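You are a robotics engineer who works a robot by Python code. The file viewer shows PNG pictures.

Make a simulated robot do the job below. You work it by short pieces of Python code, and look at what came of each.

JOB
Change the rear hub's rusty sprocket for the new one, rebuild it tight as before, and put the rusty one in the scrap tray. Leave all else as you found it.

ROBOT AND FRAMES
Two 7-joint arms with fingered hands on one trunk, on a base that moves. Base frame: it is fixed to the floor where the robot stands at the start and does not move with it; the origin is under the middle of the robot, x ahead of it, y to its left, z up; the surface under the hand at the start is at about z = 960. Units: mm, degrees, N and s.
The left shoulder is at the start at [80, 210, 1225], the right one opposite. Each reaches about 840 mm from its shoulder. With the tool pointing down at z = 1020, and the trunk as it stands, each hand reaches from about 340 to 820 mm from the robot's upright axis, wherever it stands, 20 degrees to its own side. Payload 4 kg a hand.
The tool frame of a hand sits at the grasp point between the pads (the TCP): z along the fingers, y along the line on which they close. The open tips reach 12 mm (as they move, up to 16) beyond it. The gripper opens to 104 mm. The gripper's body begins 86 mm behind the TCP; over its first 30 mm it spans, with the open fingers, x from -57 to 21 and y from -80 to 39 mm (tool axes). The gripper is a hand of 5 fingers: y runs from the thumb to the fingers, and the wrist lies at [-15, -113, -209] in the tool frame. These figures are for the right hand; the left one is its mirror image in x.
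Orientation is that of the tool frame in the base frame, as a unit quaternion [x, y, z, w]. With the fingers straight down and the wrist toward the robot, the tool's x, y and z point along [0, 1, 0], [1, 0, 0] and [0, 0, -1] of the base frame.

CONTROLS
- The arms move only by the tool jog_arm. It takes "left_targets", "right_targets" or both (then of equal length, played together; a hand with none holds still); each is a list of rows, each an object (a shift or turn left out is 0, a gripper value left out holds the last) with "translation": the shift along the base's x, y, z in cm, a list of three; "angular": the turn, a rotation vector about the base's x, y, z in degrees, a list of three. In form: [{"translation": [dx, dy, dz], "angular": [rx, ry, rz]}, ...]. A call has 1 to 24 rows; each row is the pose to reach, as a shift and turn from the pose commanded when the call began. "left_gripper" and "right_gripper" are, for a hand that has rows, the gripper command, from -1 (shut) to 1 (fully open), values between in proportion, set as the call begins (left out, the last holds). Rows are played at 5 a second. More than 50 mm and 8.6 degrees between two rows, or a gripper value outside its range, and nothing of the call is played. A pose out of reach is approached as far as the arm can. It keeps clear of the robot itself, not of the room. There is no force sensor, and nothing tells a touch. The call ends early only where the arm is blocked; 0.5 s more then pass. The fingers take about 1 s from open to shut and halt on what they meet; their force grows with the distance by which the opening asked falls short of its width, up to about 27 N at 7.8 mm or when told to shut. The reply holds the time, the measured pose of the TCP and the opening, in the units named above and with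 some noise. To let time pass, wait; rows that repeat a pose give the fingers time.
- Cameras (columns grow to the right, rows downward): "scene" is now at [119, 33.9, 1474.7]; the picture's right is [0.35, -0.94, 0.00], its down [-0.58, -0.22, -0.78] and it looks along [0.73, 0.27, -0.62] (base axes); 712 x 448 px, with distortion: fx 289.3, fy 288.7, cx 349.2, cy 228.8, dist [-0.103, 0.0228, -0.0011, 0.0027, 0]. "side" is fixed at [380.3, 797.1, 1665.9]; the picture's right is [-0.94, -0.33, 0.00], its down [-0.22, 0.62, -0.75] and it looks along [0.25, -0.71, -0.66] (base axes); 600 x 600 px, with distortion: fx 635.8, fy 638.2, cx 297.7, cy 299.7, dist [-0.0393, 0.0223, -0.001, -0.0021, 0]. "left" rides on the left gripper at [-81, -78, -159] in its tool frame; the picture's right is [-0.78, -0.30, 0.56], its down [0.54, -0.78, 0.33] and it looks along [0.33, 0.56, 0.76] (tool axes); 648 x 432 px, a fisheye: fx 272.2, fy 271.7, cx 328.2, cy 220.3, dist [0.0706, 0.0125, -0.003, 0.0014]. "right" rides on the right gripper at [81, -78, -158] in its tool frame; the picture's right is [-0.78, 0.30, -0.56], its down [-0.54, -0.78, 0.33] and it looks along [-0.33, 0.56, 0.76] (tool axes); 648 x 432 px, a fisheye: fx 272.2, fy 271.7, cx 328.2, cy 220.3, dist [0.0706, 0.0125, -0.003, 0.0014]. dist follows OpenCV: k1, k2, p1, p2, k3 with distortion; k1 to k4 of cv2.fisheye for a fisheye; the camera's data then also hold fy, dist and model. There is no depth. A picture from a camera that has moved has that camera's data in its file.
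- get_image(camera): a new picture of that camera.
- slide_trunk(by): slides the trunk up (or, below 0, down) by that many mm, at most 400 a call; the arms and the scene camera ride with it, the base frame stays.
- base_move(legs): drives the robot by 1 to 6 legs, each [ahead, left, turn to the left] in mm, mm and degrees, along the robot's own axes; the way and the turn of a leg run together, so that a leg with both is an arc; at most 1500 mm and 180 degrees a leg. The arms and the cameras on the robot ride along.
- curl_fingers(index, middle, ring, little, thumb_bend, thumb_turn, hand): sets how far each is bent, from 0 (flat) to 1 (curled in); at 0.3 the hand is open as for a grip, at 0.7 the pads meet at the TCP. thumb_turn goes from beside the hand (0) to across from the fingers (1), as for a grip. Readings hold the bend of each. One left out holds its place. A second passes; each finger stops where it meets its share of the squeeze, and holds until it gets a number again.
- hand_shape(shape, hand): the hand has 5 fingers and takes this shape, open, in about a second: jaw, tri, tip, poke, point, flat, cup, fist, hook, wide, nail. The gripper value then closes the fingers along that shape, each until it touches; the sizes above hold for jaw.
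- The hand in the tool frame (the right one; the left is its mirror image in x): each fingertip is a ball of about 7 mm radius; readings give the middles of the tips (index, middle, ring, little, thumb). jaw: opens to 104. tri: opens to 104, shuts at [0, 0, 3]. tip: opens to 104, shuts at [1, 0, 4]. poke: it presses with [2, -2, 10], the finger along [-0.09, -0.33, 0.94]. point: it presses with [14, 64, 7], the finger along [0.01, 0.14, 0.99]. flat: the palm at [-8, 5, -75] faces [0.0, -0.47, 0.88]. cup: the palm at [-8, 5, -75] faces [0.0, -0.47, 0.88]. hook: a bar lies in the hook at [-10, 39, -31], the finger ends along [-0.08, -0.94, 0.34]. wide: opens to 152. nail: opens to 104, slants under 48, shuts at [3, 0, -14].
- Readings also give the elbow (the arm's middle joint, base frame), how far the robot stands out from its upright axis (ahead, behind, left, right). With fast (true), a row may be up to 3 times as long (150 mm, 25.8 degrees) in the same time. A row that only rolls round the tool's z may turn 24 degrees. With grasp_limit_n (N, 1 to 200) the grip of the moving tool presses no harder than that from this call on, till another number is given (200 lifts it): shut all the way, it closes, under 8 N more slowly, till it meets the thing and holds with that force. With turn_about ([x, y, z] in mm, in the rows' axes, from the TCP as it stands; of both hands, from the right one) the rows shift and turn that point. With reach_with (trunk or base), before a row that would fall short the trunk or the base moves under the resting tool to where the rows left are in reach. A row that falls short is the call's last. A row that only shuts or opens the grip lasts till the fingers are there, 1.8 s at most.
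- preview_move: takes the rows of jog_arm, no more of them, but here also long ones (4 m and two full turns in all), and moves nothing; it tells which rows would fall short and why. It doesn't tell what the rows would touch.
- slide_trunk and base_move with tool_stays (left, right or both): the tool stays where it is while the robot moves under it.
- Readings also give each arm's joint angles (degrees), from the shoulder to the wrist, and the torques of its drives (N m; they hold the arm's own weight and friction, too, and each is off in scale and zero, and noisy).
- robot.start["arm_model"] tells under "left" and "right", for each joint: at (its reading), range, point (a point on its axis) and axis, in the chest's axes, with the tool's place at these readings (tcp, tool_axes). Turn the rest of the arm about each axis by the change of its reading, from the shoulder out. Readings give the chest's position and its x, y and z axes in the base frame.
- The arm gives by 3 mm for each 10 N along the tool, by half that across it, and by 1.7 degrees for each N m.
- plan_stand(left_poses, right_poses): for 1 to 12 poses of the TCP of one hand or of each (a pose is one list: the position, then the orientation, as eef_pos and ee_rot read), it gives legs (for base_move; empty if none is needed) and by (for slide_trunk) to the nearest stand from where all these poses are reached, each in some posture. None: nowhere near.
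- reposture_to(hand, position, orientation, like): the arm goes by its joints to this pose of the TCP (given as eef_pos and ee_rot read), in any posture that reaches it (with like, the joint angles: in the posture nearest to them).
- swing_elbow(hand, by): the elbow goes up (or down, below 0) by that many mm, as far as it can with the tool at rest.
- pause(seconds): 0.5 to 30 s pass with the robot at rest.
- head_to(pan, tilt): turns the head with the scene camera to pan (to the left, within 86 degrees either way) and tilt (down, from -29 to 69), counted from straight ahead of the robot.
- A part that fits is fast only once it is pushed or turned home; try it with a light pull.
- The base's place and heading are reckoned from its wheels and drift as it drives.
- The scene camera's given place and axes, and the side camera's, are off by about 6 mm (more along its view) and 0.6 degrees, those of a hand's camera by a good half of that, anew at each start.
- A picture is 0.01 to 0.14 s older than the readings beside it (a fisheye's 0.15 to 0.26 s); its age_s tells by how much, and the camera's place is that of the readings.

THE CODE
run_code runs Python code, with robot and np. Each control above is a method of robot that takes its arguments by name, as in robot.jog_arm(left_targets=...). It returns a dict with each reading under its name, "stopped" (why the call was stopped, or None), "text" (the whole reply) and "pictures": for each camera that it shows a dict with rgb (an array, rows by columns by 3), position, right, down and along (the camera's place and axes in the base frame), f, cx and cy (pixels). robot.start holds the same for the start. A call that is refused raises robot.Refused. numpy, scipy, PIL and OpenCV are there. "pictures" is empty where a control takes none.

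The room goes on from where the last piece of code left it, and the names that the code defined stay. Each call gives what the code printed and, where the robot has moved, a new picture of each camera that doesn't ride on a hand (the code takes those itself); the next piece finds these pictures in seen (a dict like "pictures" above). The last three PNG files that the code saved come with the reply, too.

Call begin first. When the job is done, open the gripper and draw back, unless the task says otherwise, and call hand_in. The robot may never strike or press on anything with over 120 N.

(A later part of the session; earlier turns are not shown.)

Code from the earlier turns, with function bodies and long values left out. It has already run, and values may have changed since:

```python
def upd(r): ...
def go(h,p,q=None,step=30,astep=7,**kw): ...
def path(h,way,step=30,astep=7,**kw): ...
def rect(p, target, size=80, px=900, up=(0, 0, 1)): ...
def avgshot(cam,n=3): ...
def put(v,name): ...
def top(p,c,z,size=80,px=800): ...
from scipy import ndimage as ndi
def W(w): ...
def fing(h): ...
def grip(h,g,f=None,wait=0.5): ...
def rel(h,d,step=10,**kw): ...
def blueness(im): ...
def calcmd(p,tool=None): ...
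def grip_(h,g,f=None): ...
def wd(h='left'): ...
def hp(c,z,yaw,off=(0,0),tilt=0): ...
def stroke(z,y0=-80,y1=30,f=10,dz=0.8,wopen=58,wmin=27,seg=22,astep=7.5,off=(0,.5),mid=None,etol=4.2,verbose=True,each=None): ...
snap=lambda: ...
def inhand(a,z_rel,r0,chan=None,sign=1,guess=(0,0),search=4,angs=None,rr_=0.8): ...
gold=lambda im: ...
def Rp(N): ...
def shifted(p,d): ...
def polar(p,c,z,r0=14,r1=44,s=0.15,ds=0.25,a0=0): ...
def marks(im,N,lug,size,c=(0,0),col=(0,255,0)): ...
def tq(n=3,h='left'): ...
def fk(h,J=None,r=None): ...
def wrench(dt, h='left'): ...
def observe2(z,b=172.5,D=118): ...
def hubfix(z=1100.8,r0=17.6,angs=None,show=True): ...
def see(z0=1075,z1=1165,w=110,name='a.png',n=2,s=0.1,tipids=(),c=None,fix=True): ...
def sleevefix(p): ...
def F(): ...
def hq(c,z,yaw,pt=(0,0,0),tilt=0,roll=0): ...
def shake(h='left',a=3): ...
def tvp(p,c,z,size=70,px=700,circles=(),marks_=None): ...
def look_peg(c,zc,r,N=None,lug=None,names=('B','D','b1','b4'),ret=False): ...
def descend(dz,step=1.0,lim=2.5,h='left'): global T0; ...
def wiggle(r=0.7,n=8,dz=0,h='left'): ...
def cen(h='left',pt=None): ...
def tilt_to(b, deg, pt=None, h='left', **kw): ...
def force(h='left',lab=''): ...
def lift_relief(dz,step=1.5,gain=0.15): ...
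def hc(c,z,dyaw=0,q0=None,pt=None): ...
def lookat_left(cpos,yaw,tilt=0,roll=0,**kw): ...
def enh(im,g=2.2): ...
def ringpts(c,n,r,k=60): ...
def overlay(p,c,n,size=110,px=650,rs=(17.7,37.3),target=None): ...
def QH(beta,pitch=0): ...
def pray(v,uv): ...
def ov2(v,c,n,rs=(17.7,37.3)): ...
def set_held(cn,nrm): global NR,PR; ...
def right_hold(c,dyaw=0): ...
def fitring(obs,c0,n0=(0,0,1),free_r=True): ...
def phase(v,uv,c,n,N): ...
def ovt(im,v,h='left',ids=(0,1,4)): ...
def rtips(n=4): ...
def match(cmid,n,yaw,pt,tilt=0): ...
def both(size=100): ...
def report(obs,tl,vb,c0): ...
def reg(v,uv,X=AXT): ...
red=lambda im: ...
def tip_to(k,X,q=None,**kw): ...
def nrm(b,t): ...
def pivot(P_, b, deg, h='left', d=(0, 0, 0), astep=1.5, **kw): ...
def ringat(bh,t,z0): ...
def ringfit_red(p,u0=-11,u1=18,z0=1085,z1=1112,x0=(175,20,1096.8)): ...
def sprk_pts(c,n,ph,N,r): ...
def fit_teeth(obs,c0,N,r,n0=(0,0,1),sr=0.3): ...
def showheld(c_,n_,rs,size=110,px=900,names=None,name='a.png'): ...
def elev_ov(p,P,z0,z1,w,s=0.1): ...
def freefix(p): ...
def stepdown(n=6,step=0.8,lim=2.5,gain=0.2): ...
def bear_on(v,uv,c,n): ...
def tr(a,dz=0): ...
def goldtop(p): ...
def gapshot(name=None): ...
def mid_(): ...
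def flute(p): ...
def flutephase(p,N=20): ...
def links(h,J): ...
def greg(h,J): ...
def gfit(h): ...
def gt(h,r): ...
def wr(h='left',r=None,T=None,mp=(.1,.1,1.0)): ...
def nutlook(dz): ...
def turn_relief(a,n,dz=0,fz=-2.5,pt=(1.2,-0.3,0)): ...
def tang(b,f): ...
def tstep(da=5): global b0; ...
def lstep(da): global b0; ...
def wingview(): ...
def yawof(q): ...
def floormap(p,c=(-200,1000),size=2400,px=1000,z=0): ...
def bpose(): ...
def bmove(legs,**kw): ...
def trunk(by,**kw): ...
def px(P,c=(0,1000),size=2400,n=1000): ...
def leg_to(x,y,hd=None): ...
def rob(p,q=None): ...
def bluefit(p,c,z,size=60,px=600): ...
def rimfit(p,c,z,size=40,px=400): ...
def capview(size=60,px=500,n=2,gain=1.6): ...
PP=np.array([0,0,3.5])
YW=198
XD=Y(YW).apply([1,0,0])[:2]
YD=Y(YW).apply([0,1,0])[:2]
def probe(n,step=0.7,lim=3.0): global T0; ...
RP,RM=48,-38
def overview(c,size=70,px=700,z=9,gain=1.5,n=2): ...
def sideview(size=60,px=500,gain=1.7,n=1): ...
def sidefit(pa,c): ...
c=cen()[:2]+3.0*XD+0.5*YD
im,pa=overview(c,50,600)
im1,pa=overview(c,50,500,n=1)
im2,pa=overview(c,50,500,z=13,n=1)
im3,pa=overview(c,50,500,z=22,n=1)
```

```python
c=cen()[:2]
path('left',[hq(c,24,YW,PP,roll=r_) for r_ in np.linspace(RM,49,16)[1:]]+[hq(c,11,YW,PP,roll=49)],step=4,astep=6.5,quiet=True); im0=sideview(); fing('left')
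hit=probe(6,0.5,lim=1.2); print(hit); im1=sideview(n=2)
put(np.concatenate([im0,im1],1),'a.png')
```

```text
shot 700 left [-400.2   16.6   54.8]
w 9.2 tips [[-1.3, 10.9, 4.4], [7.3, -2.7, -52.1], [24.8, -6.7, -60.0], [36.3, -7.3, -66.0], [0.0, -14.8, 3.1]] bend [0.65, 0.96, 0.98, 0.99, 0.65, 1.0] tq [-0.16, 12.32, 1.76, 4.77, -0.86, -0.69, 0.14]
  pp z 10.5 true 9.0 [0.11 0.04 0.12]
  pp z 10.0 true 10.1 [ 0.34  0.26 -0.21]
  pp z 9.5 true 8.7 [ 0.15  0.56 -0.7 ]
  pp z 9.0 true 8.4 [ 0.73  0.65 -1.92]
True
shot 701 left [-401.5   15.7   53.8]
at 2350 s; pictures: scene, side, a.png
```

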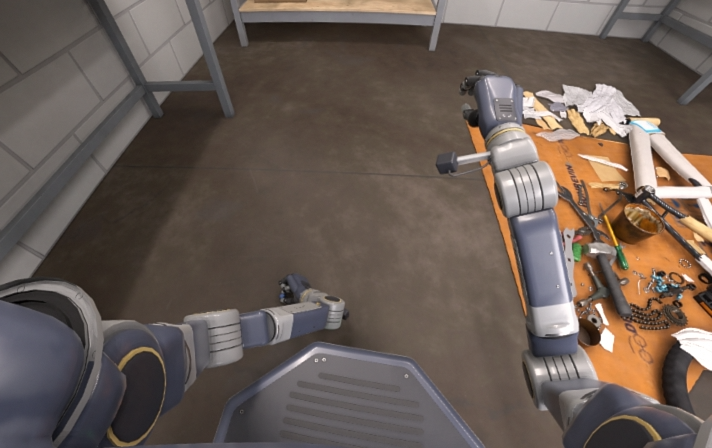

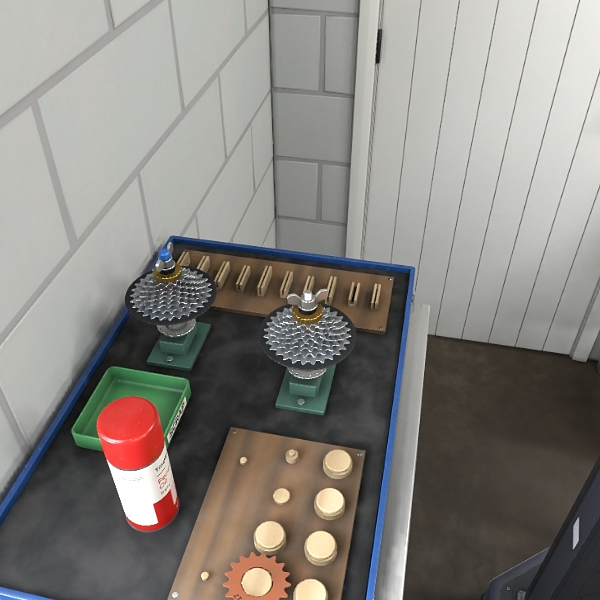

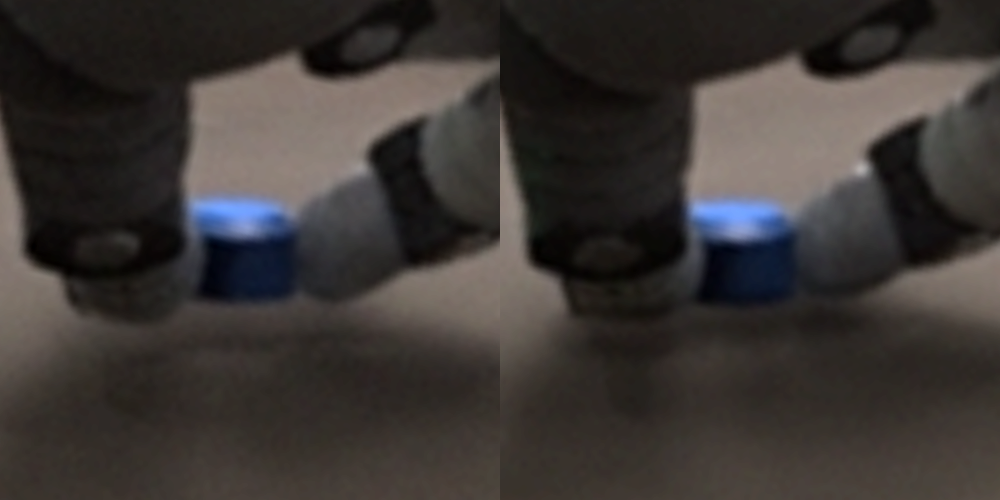

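```python
rel('left',[0,0,0.3],quiet=True); grip('left',W(20)); upd(robot.pause(seconds=0.5)); im0=sideview(n=2)
rel('left',[0,0,1.5],quiet=True); grip_('left',W(28)); c=cen()[:2]
path('left',[hq(c,45,YW,PP,roll=49)]+[hq(c,55,YW,PP,roll=r_) for r_ in np.linspace(49,0,9)[1:]],step=6,astep=6.5,quiet=True)
upd(robot.hand_shape(shape='tri',hand='left')); grip('left',W(28))
PT=np.array([0,1.2,3.6]); go('left',*hq(c,26,YW,PT,tilt=0),step=6,quiet=True); upd(robot.pause(seconds=0.5))
a=avgshot('left',3); pa=calcmd(a); print(bluefit(pa,c,6.0,40,400),cen())
put(np.concatenate([im0,np.clip(tvp(pa,cen()[:2],11.3,50,500,circles=(5.5,7.75))*1.5,0,255).astype(np.uint8),np.clip(rect(pa,np.r_[c,6],70,500)['rgb']*1.5,0,255).astype(np.uint8)],1),'a.png')
```

```text
w 19.1 tips [[0.3, 16.7, 4.6], [7.3, -2.7, -52.1], [24.8, -6.7, -60.0], [36.3, -7.3, -66.0], [0.4, -20.0, 2.8]] bend [0.61, 0.96, 0.98, 0.99, 0.62, 1.0] tq [0.18, 11.67, 1.18, 5.14, -0.91, -0.79, 0.06]
shot 702 left [-401.4   15.5   53.5]
w 28.7 tips [[-9.3, 21.1, 3.4], [8.6, 20.8, 3.9], [24.4, -7.1, -55.2], [37.2, -8.6, -61.1], [-0.2, -21.4, 3.4]] bend [0.59, 0.59, 0.95, 0.96, 0.59, 1.0] tq [0.21, 7.8, 4.2, 7.7, -0.54, 0.44, 0.0]
shot 703 left [-368.1  -74.4  187.7]
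(array([-419.49, -178.27]), np.float64(17.263832501261327)) [-420.35 -176.04   26.  ]
at 2364 s; pictures: scene, side, a.png
```

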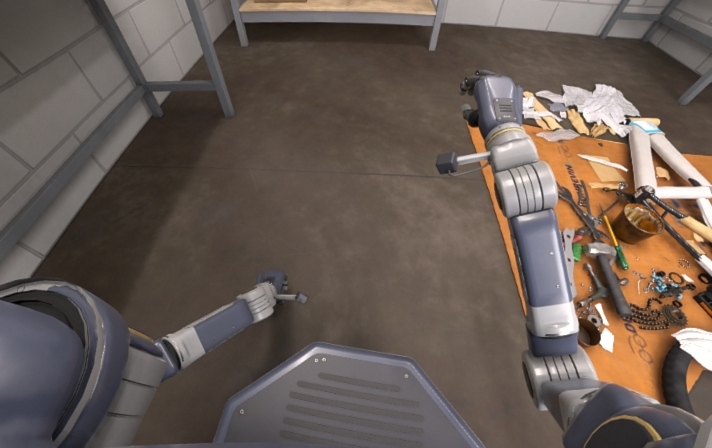

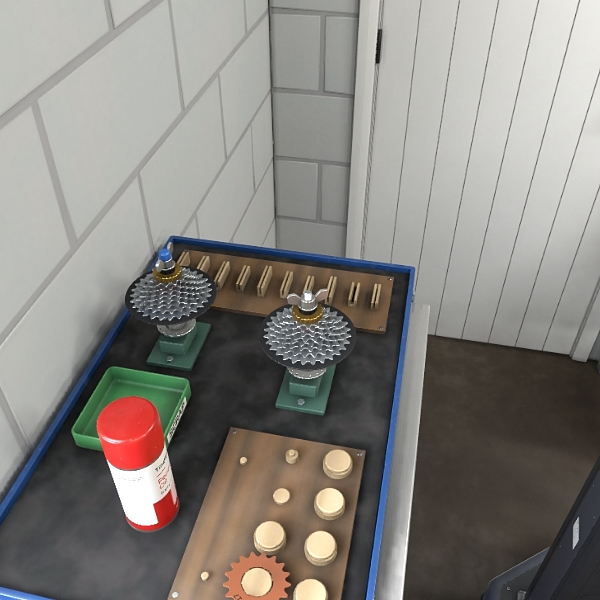

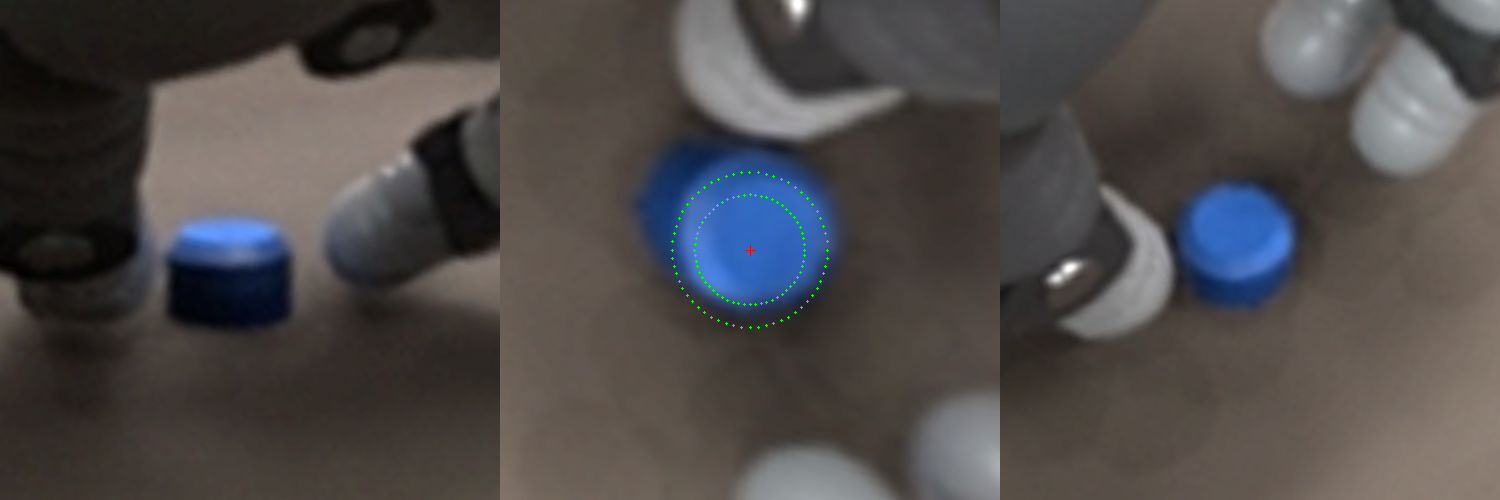

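```python
c=np.array([-419.4,-178.1]); go('left',*hq(c,11.5,YW,PT),step=3,quiet=True); upd(robot.pause(seconds=0.5))
a=avgshot('left',2); c2,d=bluefit(calcmd(a),c,6.0,40,400); print(c2,d,cen())
e=c2-cen()[:2]
if np.hypot(*e)>0.7: rel('left',np.r_[0.8*e,0],quiet=True)
hit=probe(9,0.5,lim=2.0); print(hit)
a=avgshot('left',2); print(bluefit(calcmd(a),c,6.0,40,400),cen())
im0=capview(50,500,2,1.5)
grip('left',-1,3); force(); im1=capview(50,500,2,1.5)
put(np.concatenate([im0,im1],1),'a.png')
```

```text
shot 704 left [-368.1  -75.3  172.3]
[-418.59 -179.08] 17.29404432335854 [-419.4 -178.1   11.5]
  pp z 11.0 true 10.5 [-0.09 -0.13  0.07]
  pp z 10.5 true 9.9 [-1.09 -0.06  1.1 ]
  pp z 10.0 true 9.2 [-1.77  0.09  2.58]
  pp z 9.5 true 8.6 [-1.02 -0.24  1.5 ]
  pp z 9.0 true 8.6 [0.07 0.08 0.13]
  pp z 8.5 true 8.5 [-0.94  0.03  1.03]
  pp z 8.0 true 8.5 [ 0.14 -0.   -0.56]
  pp z 7.5 true 8.3 [ 0.42 -0.18 -4.08]
True
shot 705 left [-368.9  -76.8  170.2]
(array([-417.37, -177.52]), np.float64(17.134652217669352)) [-418.75 -178.89    7.5 ]
shot 706 left [-368.9  -76.8  170.2]
w 0.1 tips [[-8.6, 5.2, 3.6], [8.5, 6.0, 3.9], [25.0, -7.0, -57.5], [35.0, -7.5, -63.3], [0.7, -18.5, 4.9]] bend [0.7, 0.7, 0.96, 0.97, 0.7, 1.0] tq [0.11, 7.0, 4.27, 4.72, -0.85, 0.55, 0.05]
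 c [-418.75 -178.89    7.5 ] F [  7.15   1.39 -10.89] w 0.1
shot 707 left [-368.7  -76.2  172. ]
at 2376 s; pictures: scene, side, a.png
```

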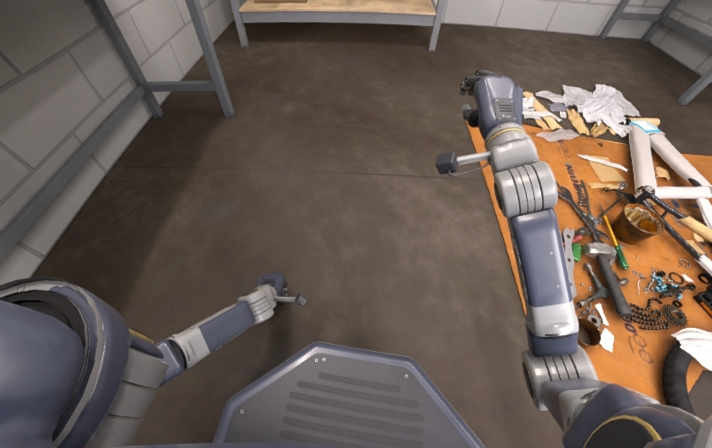

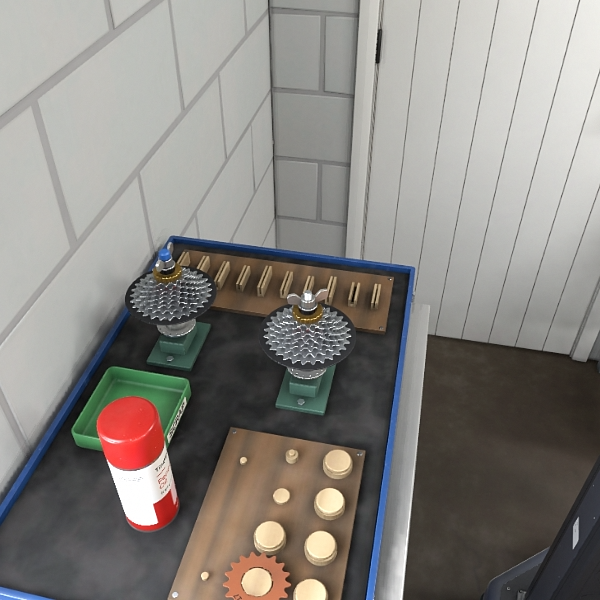

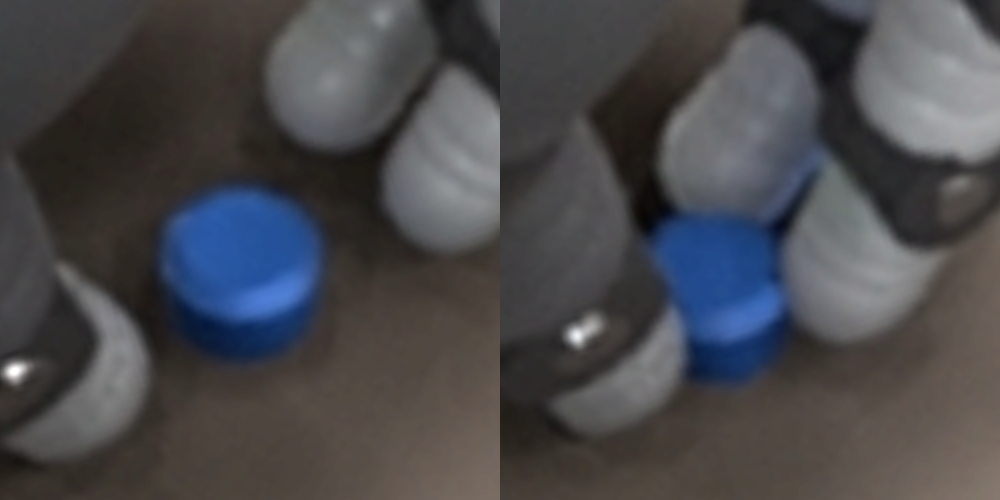

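```python
grip('left',W(27)); rel('left',[0,0,3],quiet=True); force()
a=avgshot('left',2); c2,d=bluefit(calcmd(a),c,6.0,40,400); print(c2,d,cen())
rel('left',np.r_[0.85*(c2-cen()[:2]),0],quiet=True); T0=tq(2)
rel('left',[0,0,-1],quiet=True); force(); rel('left',[0,0,-0.9],quiet=True); force()
a=avgshot('left',2); print(bluefit(calcmd(a),c,6.0,40,400),cen())
im0=capview(50,500,2,1.5)
grip('left',-1,3); force(); im1=capview(50,500,2,1.5)
put(np.concatenate([im0,im1],1),'a.png')
```

```text
w 28.4 tips [[-8.9, 21.2, 3.9], [8.0, 19.6, 4.1], [25.3, -6.8, -56.2], [36.4, -8.1, -63.4], [-0.4, -25.3, 3.3]] bend [0.6, 0.6, 0.95, 0.97, 0.58, 1.0] tq [0.13, 8.44, 3.6, 5.87, -0.61, 0.33, -0.07]
 c [-418.75 -178.89   10.5 ] F [-2.28 -0.12  2.6 ] w 26.9
shot 708 left [-368.4  -76.9  171.4]
[-417.63 -178.14] 17.217306142519526 [-418.75 -178.89   10.5 ]
 c [-417.8  -178.25    9.5 ] F [-0.68 -0.24  1.18] w 26.9
 c [-417.8  -178.25    8.6 ] F [-0.39  0.12  0.85] w 26.9
shot 709 left [-367.9  -75.8  171.3]
(array([-417.04, -177.48]), np.float64(17.60379995322292)) [-417.8  -178.25    8.6 ]
shot 710 left [-367.9  -75.8  171.3]
w 6.2 tips [[-8.8, 12.2, 4.1], [8.6, 10.3, 3.4], [25.5, -5.8, -60.4], [37.7, -7.4, -66.3], [0.2, -11.9, 3.1]] bend [0.66, 0.68, 0.98, 0.99, 0.68, 1.0] tq [0.06, 7.31, 3.09, 6.98, -0.4, 0.37, -0.01]
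 c [-417.8  -178.25    8.6 ] F [-0.42  0.03 -1.02] w 6.2
shot 711 left [-367.9  -75.8  171.7]
at 2386 s; pictures: scene, side, a.png
```

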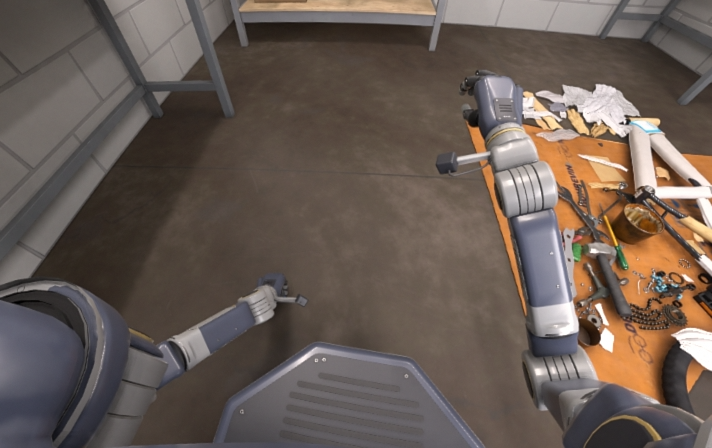

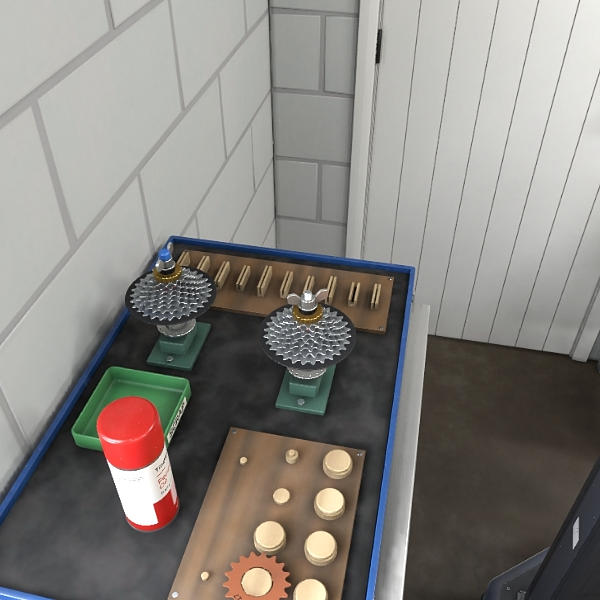

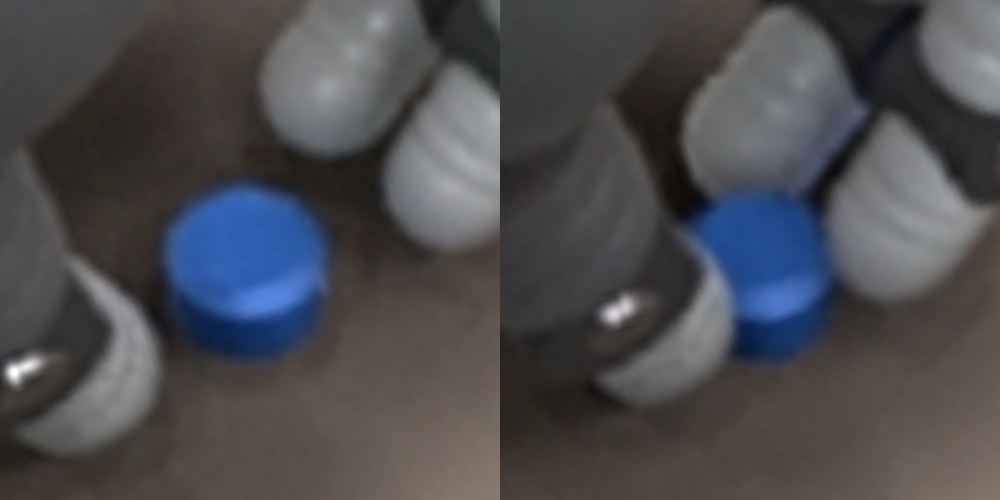

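```python
rel('left',[0,0,6],step=1.5,quiet=True); grip('left',-1,2.5); ims=[capview(45,500,2,1.5)]
upd(robot.pause(seconds=5)); fing('left'); ims.append(capview(45,500,2,1.5))
upd(robot.pause(seconds=10)); fing('left'); ims.append(capview(45,500,2,1.5))
put(np.concatenate(ims,1),'a.png')
```

```text
w 6.6 tips [[-8.4, 11.4, 3.4], [9.9, 8.7, 3.5], [24.9, -6.1, -60.3], [35.6, -6.9, -65.6], [-0.1, -10.5, 3.4]] bend [0.68, 0.69, 0.98, 1.0, 0.68, 1.0] tq [0.15, 7.05, 3.48, 7.29, -0.42, 0.47, 0.02]
shot 712 left [-366.3  -74.6  175.8]
w 6.6 tips [[-8.4, 11.4, 3.4], [9.9, 8.7, 3.5], [24.9, -6.1, -60.3], [35.6, -6.9, -65.6], [-0.1, -10.5, 3.4]] bend [0.68, 0.7, 0.98, 1.0, 0.68, 1.0] tq [-0.06, 7.16, 3.13, 7.38, -0.42, 0.42, 0.02]
shot 713 left [-366.3  -74.6  175.8]
w 6.6 tips [[-8.4, 11.4, 3.4], [9.9, 8.7, 3.5], [24.9, -6.1, -60.3], [35.6, -6.9, -65.6], [-0.1, -10.5, 3.4]] bend [0.68, 0.7, 0.98, 1.0, 0.68, 1.0] tq [0.01, 7.26, 3.15, 7.4, -0.41, 0.45, -0.02]
shot 714 left [-366.3  -74.6  175.8]
at 2403 s; pictures: scene, side, a.png
```

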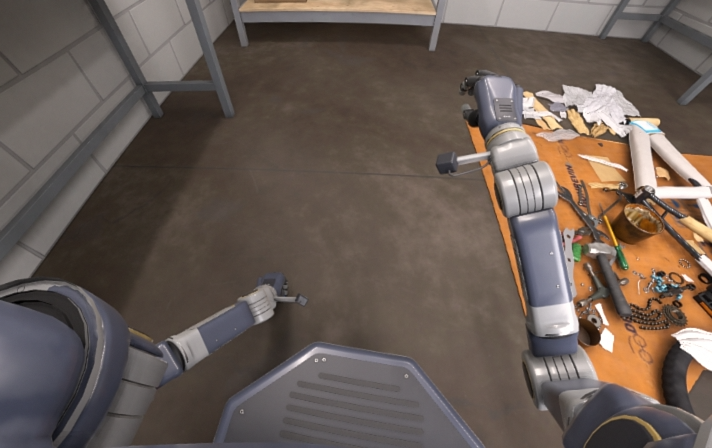

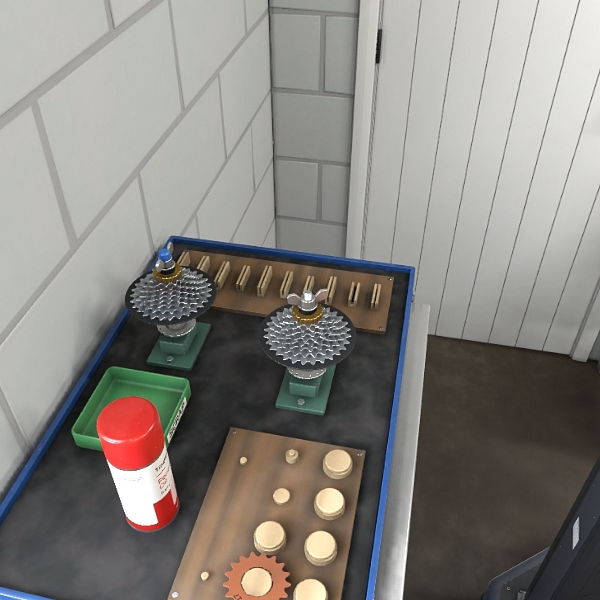

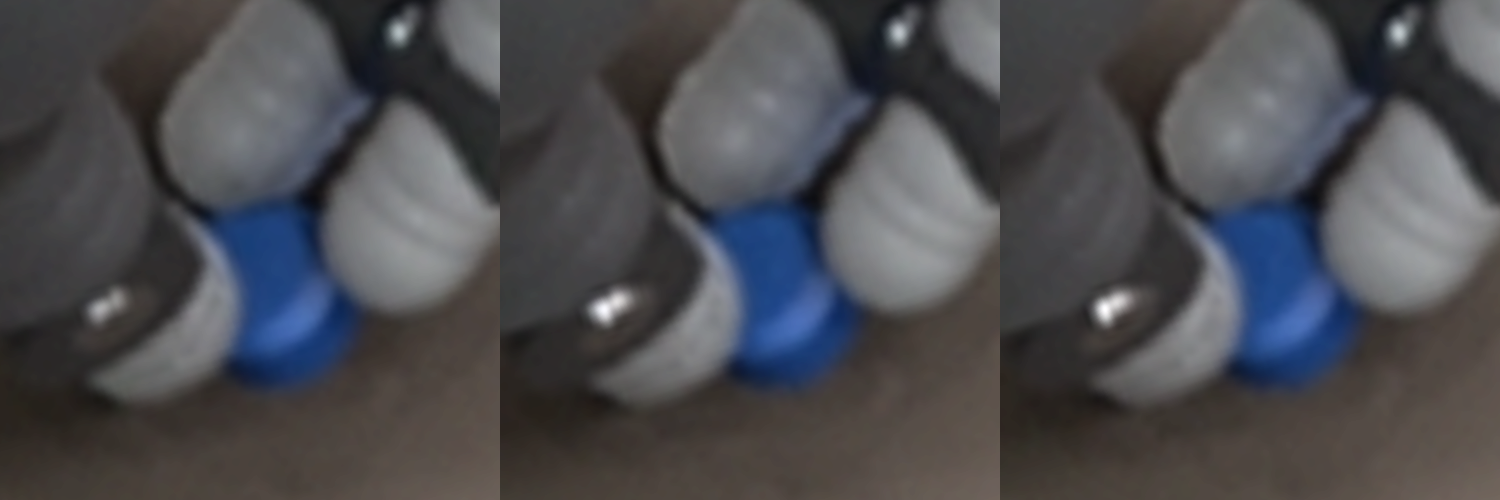

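```python
ims=[]
for k in range(2):
    rel('left',[0,0,2.5],step=1.25,quiet=True); upd(robot.pause(seconds=0.5)); fing('left'); ims.append(capview(45,500,2,1.5))
put(np.concatenate(ims,1),'a.png')
```

```text
w 0.0 tips [[-9.0, 8.1, 4.7], [8.6, 5.4, 4.7], [24.5, -7.2, -55.2], [35.8, -8.1, -62.3], [0.2, -7.6, 3.8]] bend [0.68, 0.7, 0.95, 0.96, 0.7, 1.0] tq [0.02, 7.51, 2.58, 7.0, -0.15, 0.19, -0.06]
shot 715 left [-367.9  -75.9  179.9]
w 0.0 tips [[-8.9, 5.5, 4.3], [9.6, 3.6, 4.7], [24.5, -5.8, -60.0], [35.0, -7.5, -66.4], [-0.7, -4.7, 3.5]] bend [0.7, 0.71, 0.98, 0.99, 0.7, 1.0] tq [0.18, 7.74, 3.4, 7.24, -0.49, 0.42, -0.01]
shot 716 left [-368.   -76.6  180.6]
at 2406 s; pictures: scene, side, a.png
```

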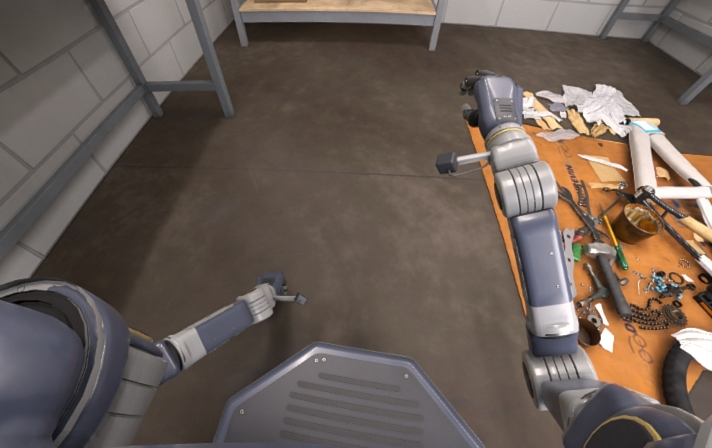

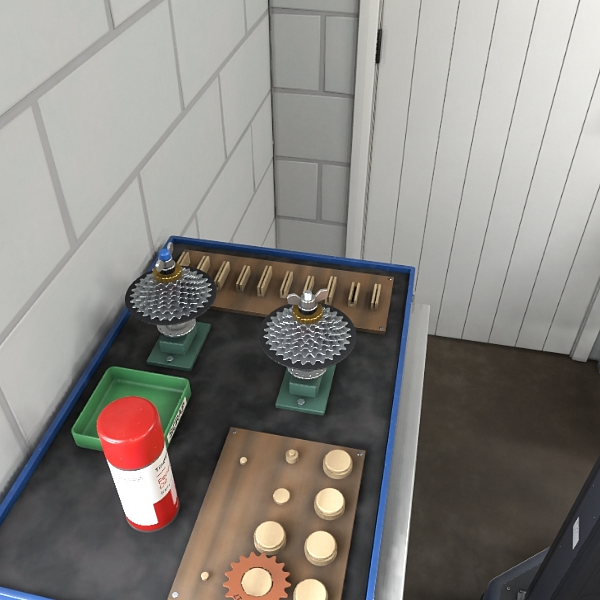

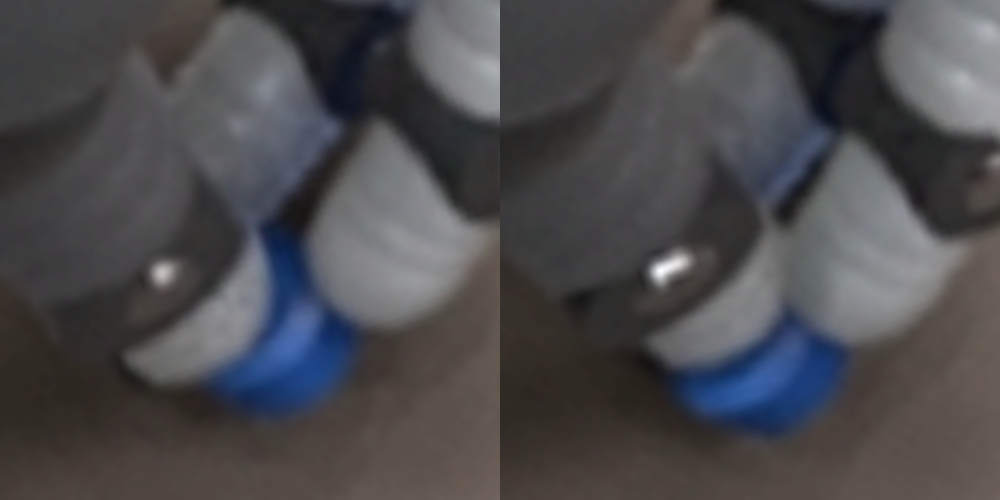

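```python
rel('left',[0,0,3],quiet=True); grip('left',W(24))
a=avgshot('left',2); c2,d=bluefit(calcmd(a),c,6.0,40,400); print(c2,d,cen())
go('left',*hq(c2,12,YW,PT),step=3,quiet=True); upd(robot.pause(seconds=0.5))
a=avgshot('left',2); c2,d=bluefit(calcmd(a),c,6.0,40,400); print(c2,d,cen())
go('left',*hq(cen()[:2]+0.8*(c2-cen()[:2]),11,YW,PT),step=3,quiet=True)
grip('left',W(12),3)
hit=probe(9,0.5,lim=2.5); print(hit)
a=avgshot('left',2); print(bluefit(calcmd(a),c,6.0,40,400),cen())
put(capview(45,500,2,1.5),'a.png'); fing('left')
```

```text
w 25.8 tips [[-8.9, 19.2, 3.6], [8.7, 18.4, 3.6], [24.4, -7.1, -55.3], [37.8, -8.5, -62.0], [0.1, -20.0, 3.4]] bend [0.61, 0.61, 0.95, 0.96, 0.6, 1.0] tq [0.24, 7.3, 3.6, 7.51, -0.46, 0.45, -0.01]
shot 717 left [-367.8  -76.3  184.3]
[-417.67 -175.43] 17.415098608848467 [-417.8  -178.25   22.6 ]
shot 718 left [-367.2  -73.   173.4]
[-418.32 -174.43] 17.551646869985525 [-417.67 -175.43   12.  ]
w 11.6 tips [[-8.9, 12.3, 3.6], [8.3, 12.0, 4.2], [24.8, -7.5, -57.8], [36.5, -7.9, -63.9], [0.2, -13.4, 1.6]] bend [0.66, 0.67, 0.97, 0.98, 0.65, 1.0] tq [0.07, 6.53, 3.25, 7.11, -0.47, 0.43, 0.04]
  pp z 10.5 true 10.3 [ 0.11  0.14 -0.6 ]
  pp z 10.0 true 10.0 [-0.29  0.13 -1.32]
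  pp z 9.5 true 10.0 [ 0.15  0.15 -1.86]
  pp z 9.0 true 10.0 [-0.52  0.14 -0.28]
  pp z 8.5 true 8.6 [ 0.45  0.13 -2.8 ]
True
shot 719 left [-368.4  -74.   172.1]
(array([-418.96, -173.93]), np.float64(16.168929331296834)) [-418.19 -174.63    8.5 ]
shot 720 left [-368.4  -74.   172.1]
w 10.8 tips [[-8.9, 12.3, 3.6], [8.6, 11.0, 4.0], [25.2, -7.2, -57.1], [37.0, -8.4, -62.5], [0.4, -12.7, 3.0]] bend [0.66, 0.67, 0.96, 0.97, 0.66, 1.0] tq [0.19, 6.69, 2.87, 6.65, -0.32, 0.34, -0.03]
at 2418 s; pictures: scene, side, a.png
```

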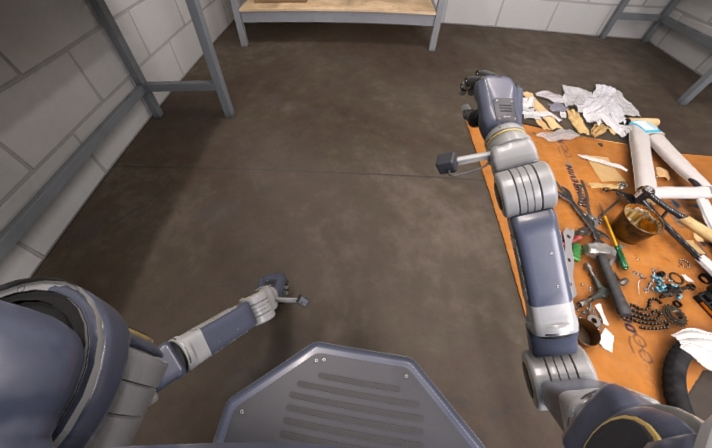

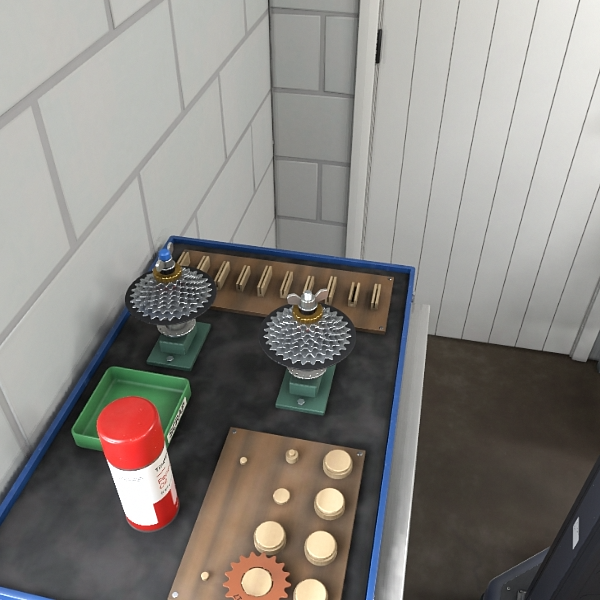

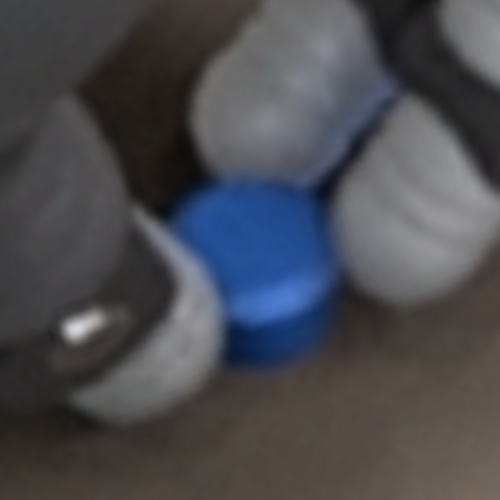

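```python
rel('left',[0,0,-0.6],quiet=True); force(); rel('left',[0,0,-0.4],quiet=True); f=force()
grip('left',-1,4); upd(robot.pause(seconds=1)); force(); ims=[capview(45,400,1,1.5)]
for k in range(3):
    for j in range(2): rel('left',[0,0,0.8],quiet=True); upd(robot.pause(seconds=0.5))
    force(); fing('left'); ims.append(capview(45,400,1,1.5))
put(np.concatenate(ims,1),'a.png')
```

```text
c [-418.19 -174.63    7.9 ] F [ 0.45 -0.08 -3.8 ] w 10.6
 c [-418.19 -174.63    7.5 ] F [ 0.26  0.11 -4.34] w 10.6
w 11.9 tips [[-8.4, 12.3, 3.2], [8.2, 11.0, 2.2], [24.4, -5.7, -61.7], [35.8, -7.4, -67.7], [0.7, -11.3, 1.8]] bend [0.67, 0.67, 1.0, 1.0, 0.65, 1.0] tq [0.12, 6.65, 2.94, 6.68, -0.38, 0.46, 0.01]
 c [-418.19 -174.63    7.5 ] F [ 1.53 -0.09 -3.41] w 11.9
shot 721 left [-368.6  -72.9  168.9]
 c [-418.19 -174.63    9.1 ] F [ 0.02 -0.    0.12] w 12.4
w 12.4 tips [[-8.4, 12.3, 3.2], [8.2, 11.0, 2.2], [24.4, -5.7, -61.7], [35.8, -7.4, -67.7], [0.7, -11.3, 1.8]] bend [0.67, 0.67, 1.0, 1.0, 0.65, 1.0] tq [0.1, 6.94, 3.2, 7.46, -0.42, 0.41, 0.01]
shot 722 left [-368.6  -72.9  171. ]
 c [-418.19 -174.63   10.7 ] F [-0.27  0.13 -0.51] w 11.0
w 11.0 tips [[-8.2, 11.6, 2.9], [8.2, 11.0, 2.2], [24.5, -6.5, -60.6], [37.5, -7.5, -67.1], [-0.4, -12.3, 2.3]] bend [0.67, 0.68, 0.99, 1.0, 0.66, 1.0] tq [0.06, 6.99, 3.16, 7.16, -0.37, 0.3, -0.04]
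shot 723 left [-366.7  -73.9  173.2]
 c [-418.19 -174.63   12.3 ] F [-0.02  0.31 -1.67] w 9.2
w 9.2 tips [[-8.6, 11.5, 4.3], [7.9, 10.7, 2.7], [24.5, -6.5, -60.6], [37.5, -7.5, -67.1], [0.5, -11.8, 3.3]] bend [0.67, 0.68, 0.99, 1.0, 0.66, 1.0] tq [0.13, 7.17, 2.93, 6.82, -0.38, 0.28, -0.05]
shot 724 left [-367.9  -71.5  173.5]
at 2430 s; pictures: scene, side, a.png
```

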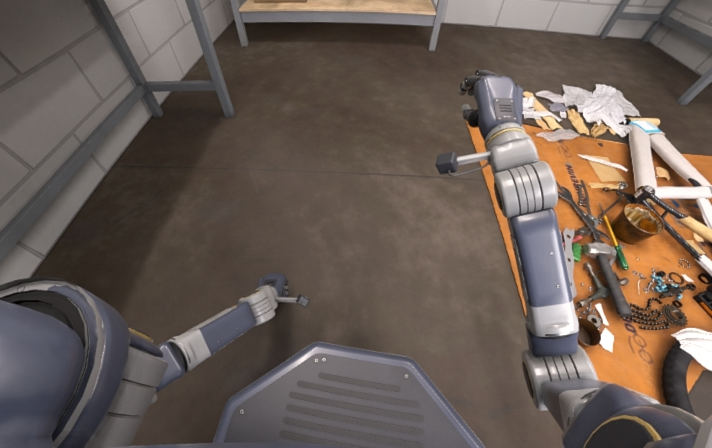

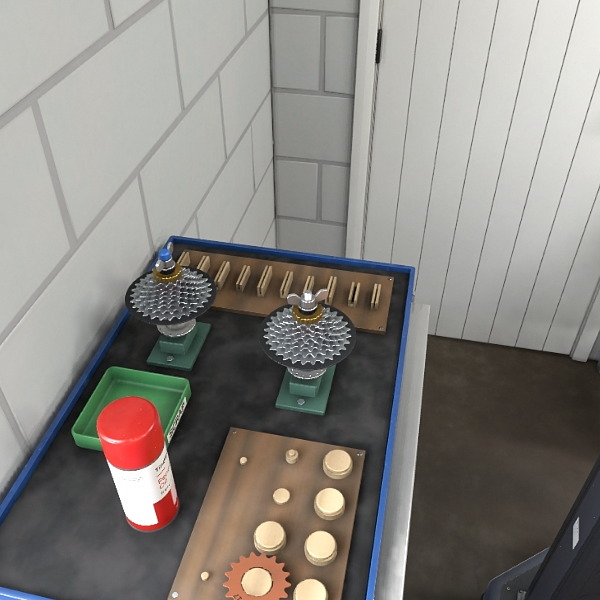

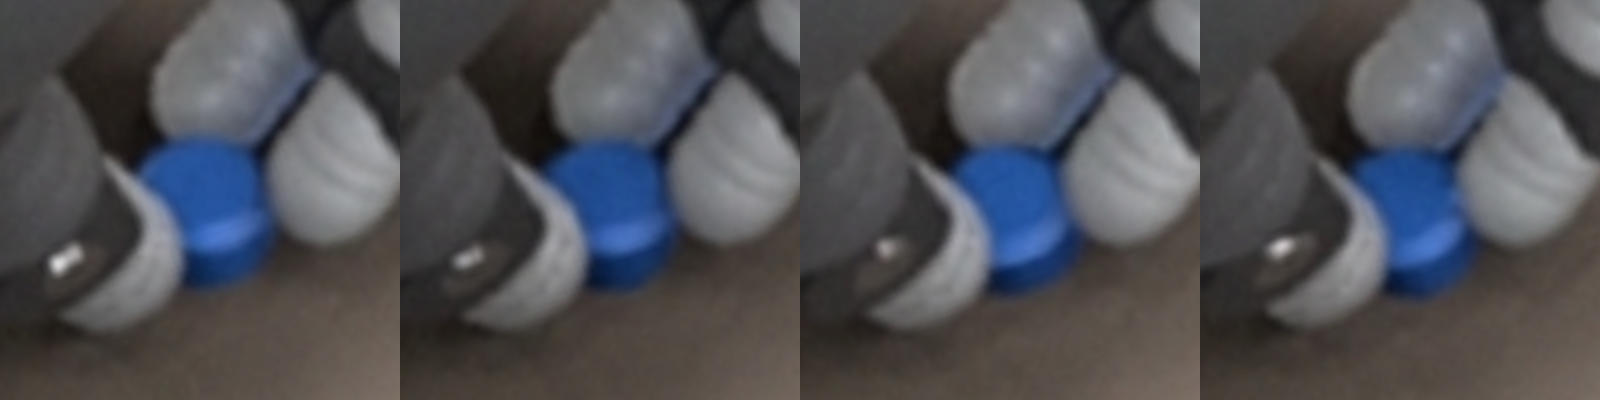

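```python
rel('left',[0,0,-2.5],step=1,quiet=True); grip('left',W(13),3); force()
rel('left',[0,0,-1.5],step=0.75,quiet=True); force(); rel('left',[0,0,-1.0],quiet=True); force(); rel('left',[0,0,-0.5],quiet=True); force()
ims=[capview(45,400,1,1.5)]
grip('left',-1,1.5); upd(robot.pause(seconds=2)); force(); fing('left'); ims.append(capview(45,400,1,1.5))
put(np.concatenate(ims,1),'a.png')
```

```text
w 10.8 tips [[-8.4, 13.5, 4.5], [8.0, 12.2, 3.7], [25.8, -5.8, -62.8], [37.1, -8.1, -67.5], [0.3, -14.4, 2.6]] bend [0.65, 0.66, 0.99, 1.0, 0.66, 1.0] tq [0.28, 6.76, 3.27, 7.7, -0.47, 0.45, -0.01]
 c [-418.19 -174.63    9.8 ] F [-0.67  0.18  1.46] w 10.8
 c [-418.19 -174.63    8.3 ] F [ 1.04 -0.23 -3.46] w 13.4
 c [-418.19 -174.63    7.3 ] F [ 0.98 -0.02 -2.63] w 14.2
 c [-418.19 -174.63    6.8 ] F [ 1.4   0.97 -5.98] w 13.1
shot 725 left [-367.7  -72.8  170.2]
w 10.4 tips [[-9.4, 13.1, 3.1], [9.1, 10.7, 3.9], [25.4, -6.9, -57.4], [36.0, -7.6, -64.2], [-1.2, -13.9, 3.5]] bend [0.65, 0.67, 0.96, 0.98, 0.66, 1.0] tq [0.01, 7.11, 2.43, 5.13, -0.24, 0.14, -0.11]
 c [-418.19 -174.63    6.8 ] F [ 1.57  0.7  -7.31] w 10.4
w 10.4 tips [[-9.4, 13.1, 3.1], [9.1, 10.7, 3.9], [25.4, -6.9, -57.4], [36.0, -7.6, -64.2], [-1.2, -13.9, 3.5]] bend [0.65, 0.67, 0.96, 0.98, 0.66, 1.0] tq [0.22, 6.96, 2.45, 5.36, -0.31, 0.14, -0.1]
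shot 726 left [-367.7  -72.9  170.4]
at 2440 s; pictures: scene, side, a.png
```

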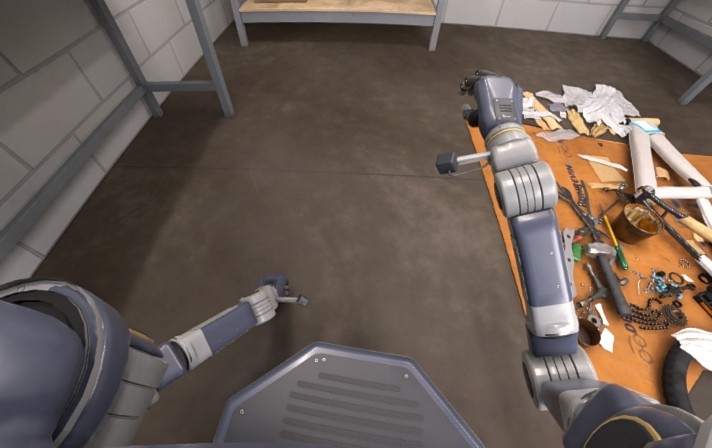

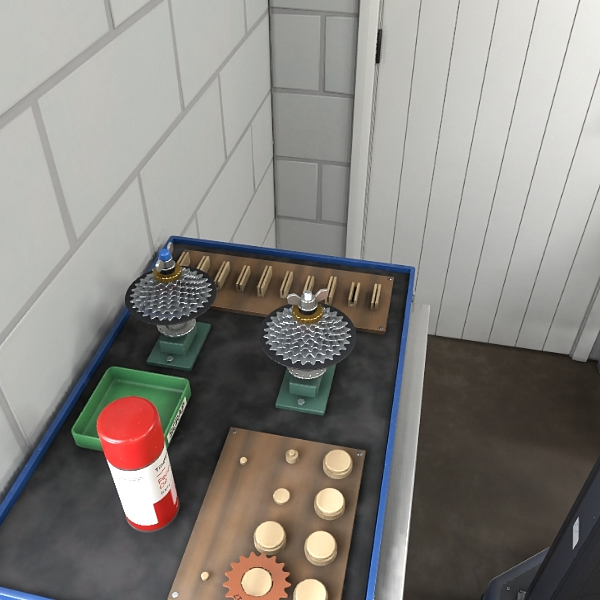

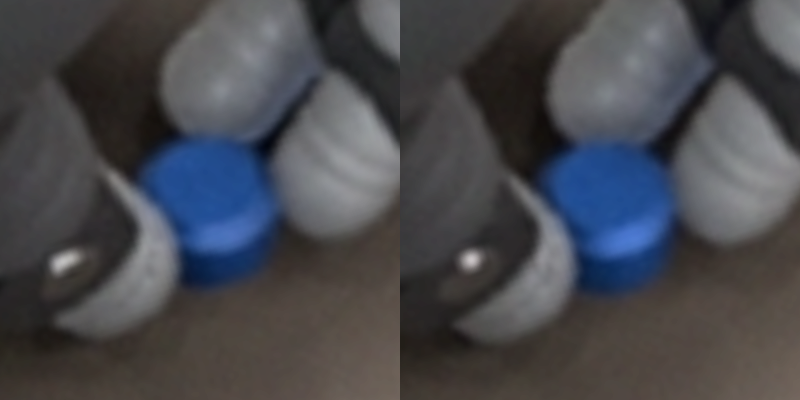

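```python
def capedge(im):
    m=ndi.gaussian_filter(im[...,2].astype(float)-im[...,0],2); t=m>45; lab,n=ndi.label(t); k=1+np.argmax(ndi.sum(t,lab,range(1,n+1))); v,u=np.nonzero(lab==k); s=45/im.shape[0]
    return np.round([np.percentile(v,99)*s,np.percentile(v,1)*s,u[v>np.percentile(v,85)].mean()*s,len(v)*s*s],2)
print(capedge(ims[1])); ims=[]
for k in range(5):
    rel('left',[0,0,0.6],quiet=True); upd(robot.pause(seconds=0.7))
force(); ims.append(capview(45,400,1,1.5)); print(capedge(ims[-1])); fing('left')
rel('left',[0,0,5],step=1.7,quiet=True); ims.append(capview(45,400,1,1.5)); print(capedge(ims[-1])); fing('left')
for k in range(2):
    upd(robot.pause(seconds=4)); ims.append(capview(45,400,1,1.5)); print(capedge(ims[-1])); fing('left')
put(np.concatenate(ims,1),'a.png')
```

```text
[ 32.06  15.98  24.47 189.43]
 c [-418.19 -174.63    9.8 ] F [-0.29  0.07  1.03] w 10.0
shot 727 left [-367.3  -72.3  172.7]
[ 31.84  16.09  24.97 179.05]
w 10.0 tips [[-8.8, 12.0, 4.2], [9.1, 10.7, 3.9], [24.7, -5.5, -57.3], [36.3, -7.3, -63.5], [0.2, -12.9, 2.9]] bend [0.66, 0.67, 0.97, 0.98, 0.66, 1.0] tq [0.13, 7.04, 3.31, 7.64, -0.44, 0.41, 0.0]
shot 728 left [-367.6  -74.   177.1]
[ 32.06  15.98  25.01 187.91]
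w 9.9 tips [[-8.8, 12.0, 4.2], [9.1, 10.7, 3.9], [24.7, -5.5, -57.3], [36.3, -7.3, -63.5], [0.2, -12.9, 2.9]] bend [0.66, 0.67, 0.97, 0.98, 0.66, 1.0] tq [-0.3, 7.24, 3.26, 7.16, -0.35, 0.47, 0.08]
shot 729 left [-367.6  -73.7  177.1]
[ 32.18  15.98  24.84 186.83]
w 9.9 tips [[-8.8, 12.0, 4.2], [9.1, 10.7, 3.9], [24.7, -5.5, -57.3], [36.3, -7.3, -63.5], [0.2, -12.9, 2.9]] bend [0.66, 0.67, 0.97, 0.98, 0.66, 1.0] tq [0.07, 7.53, 3.41, 7.42, -0.48, 0.4, -0.04]
shot 730 left [-367.6  -73.7  177.1]
[ 32.06  16.09  24.89 181.87]
w 9.9 tips [[-8.8, 12.0, 4.2], [9.1, 10.7, 3.9], [24.7, -5.5, -57.3], [36.3, -7.3, -63.5], [0.2, -12.9, 2.9]] bend [0.66, 0.67, 0.97, 0.98, 0.66, 1.0] tq [0.01, 7.41, 3.32, 7.5, -0.41, 0.43, -0.02]
at 2455 s; pictures: scene, side, a.png
```

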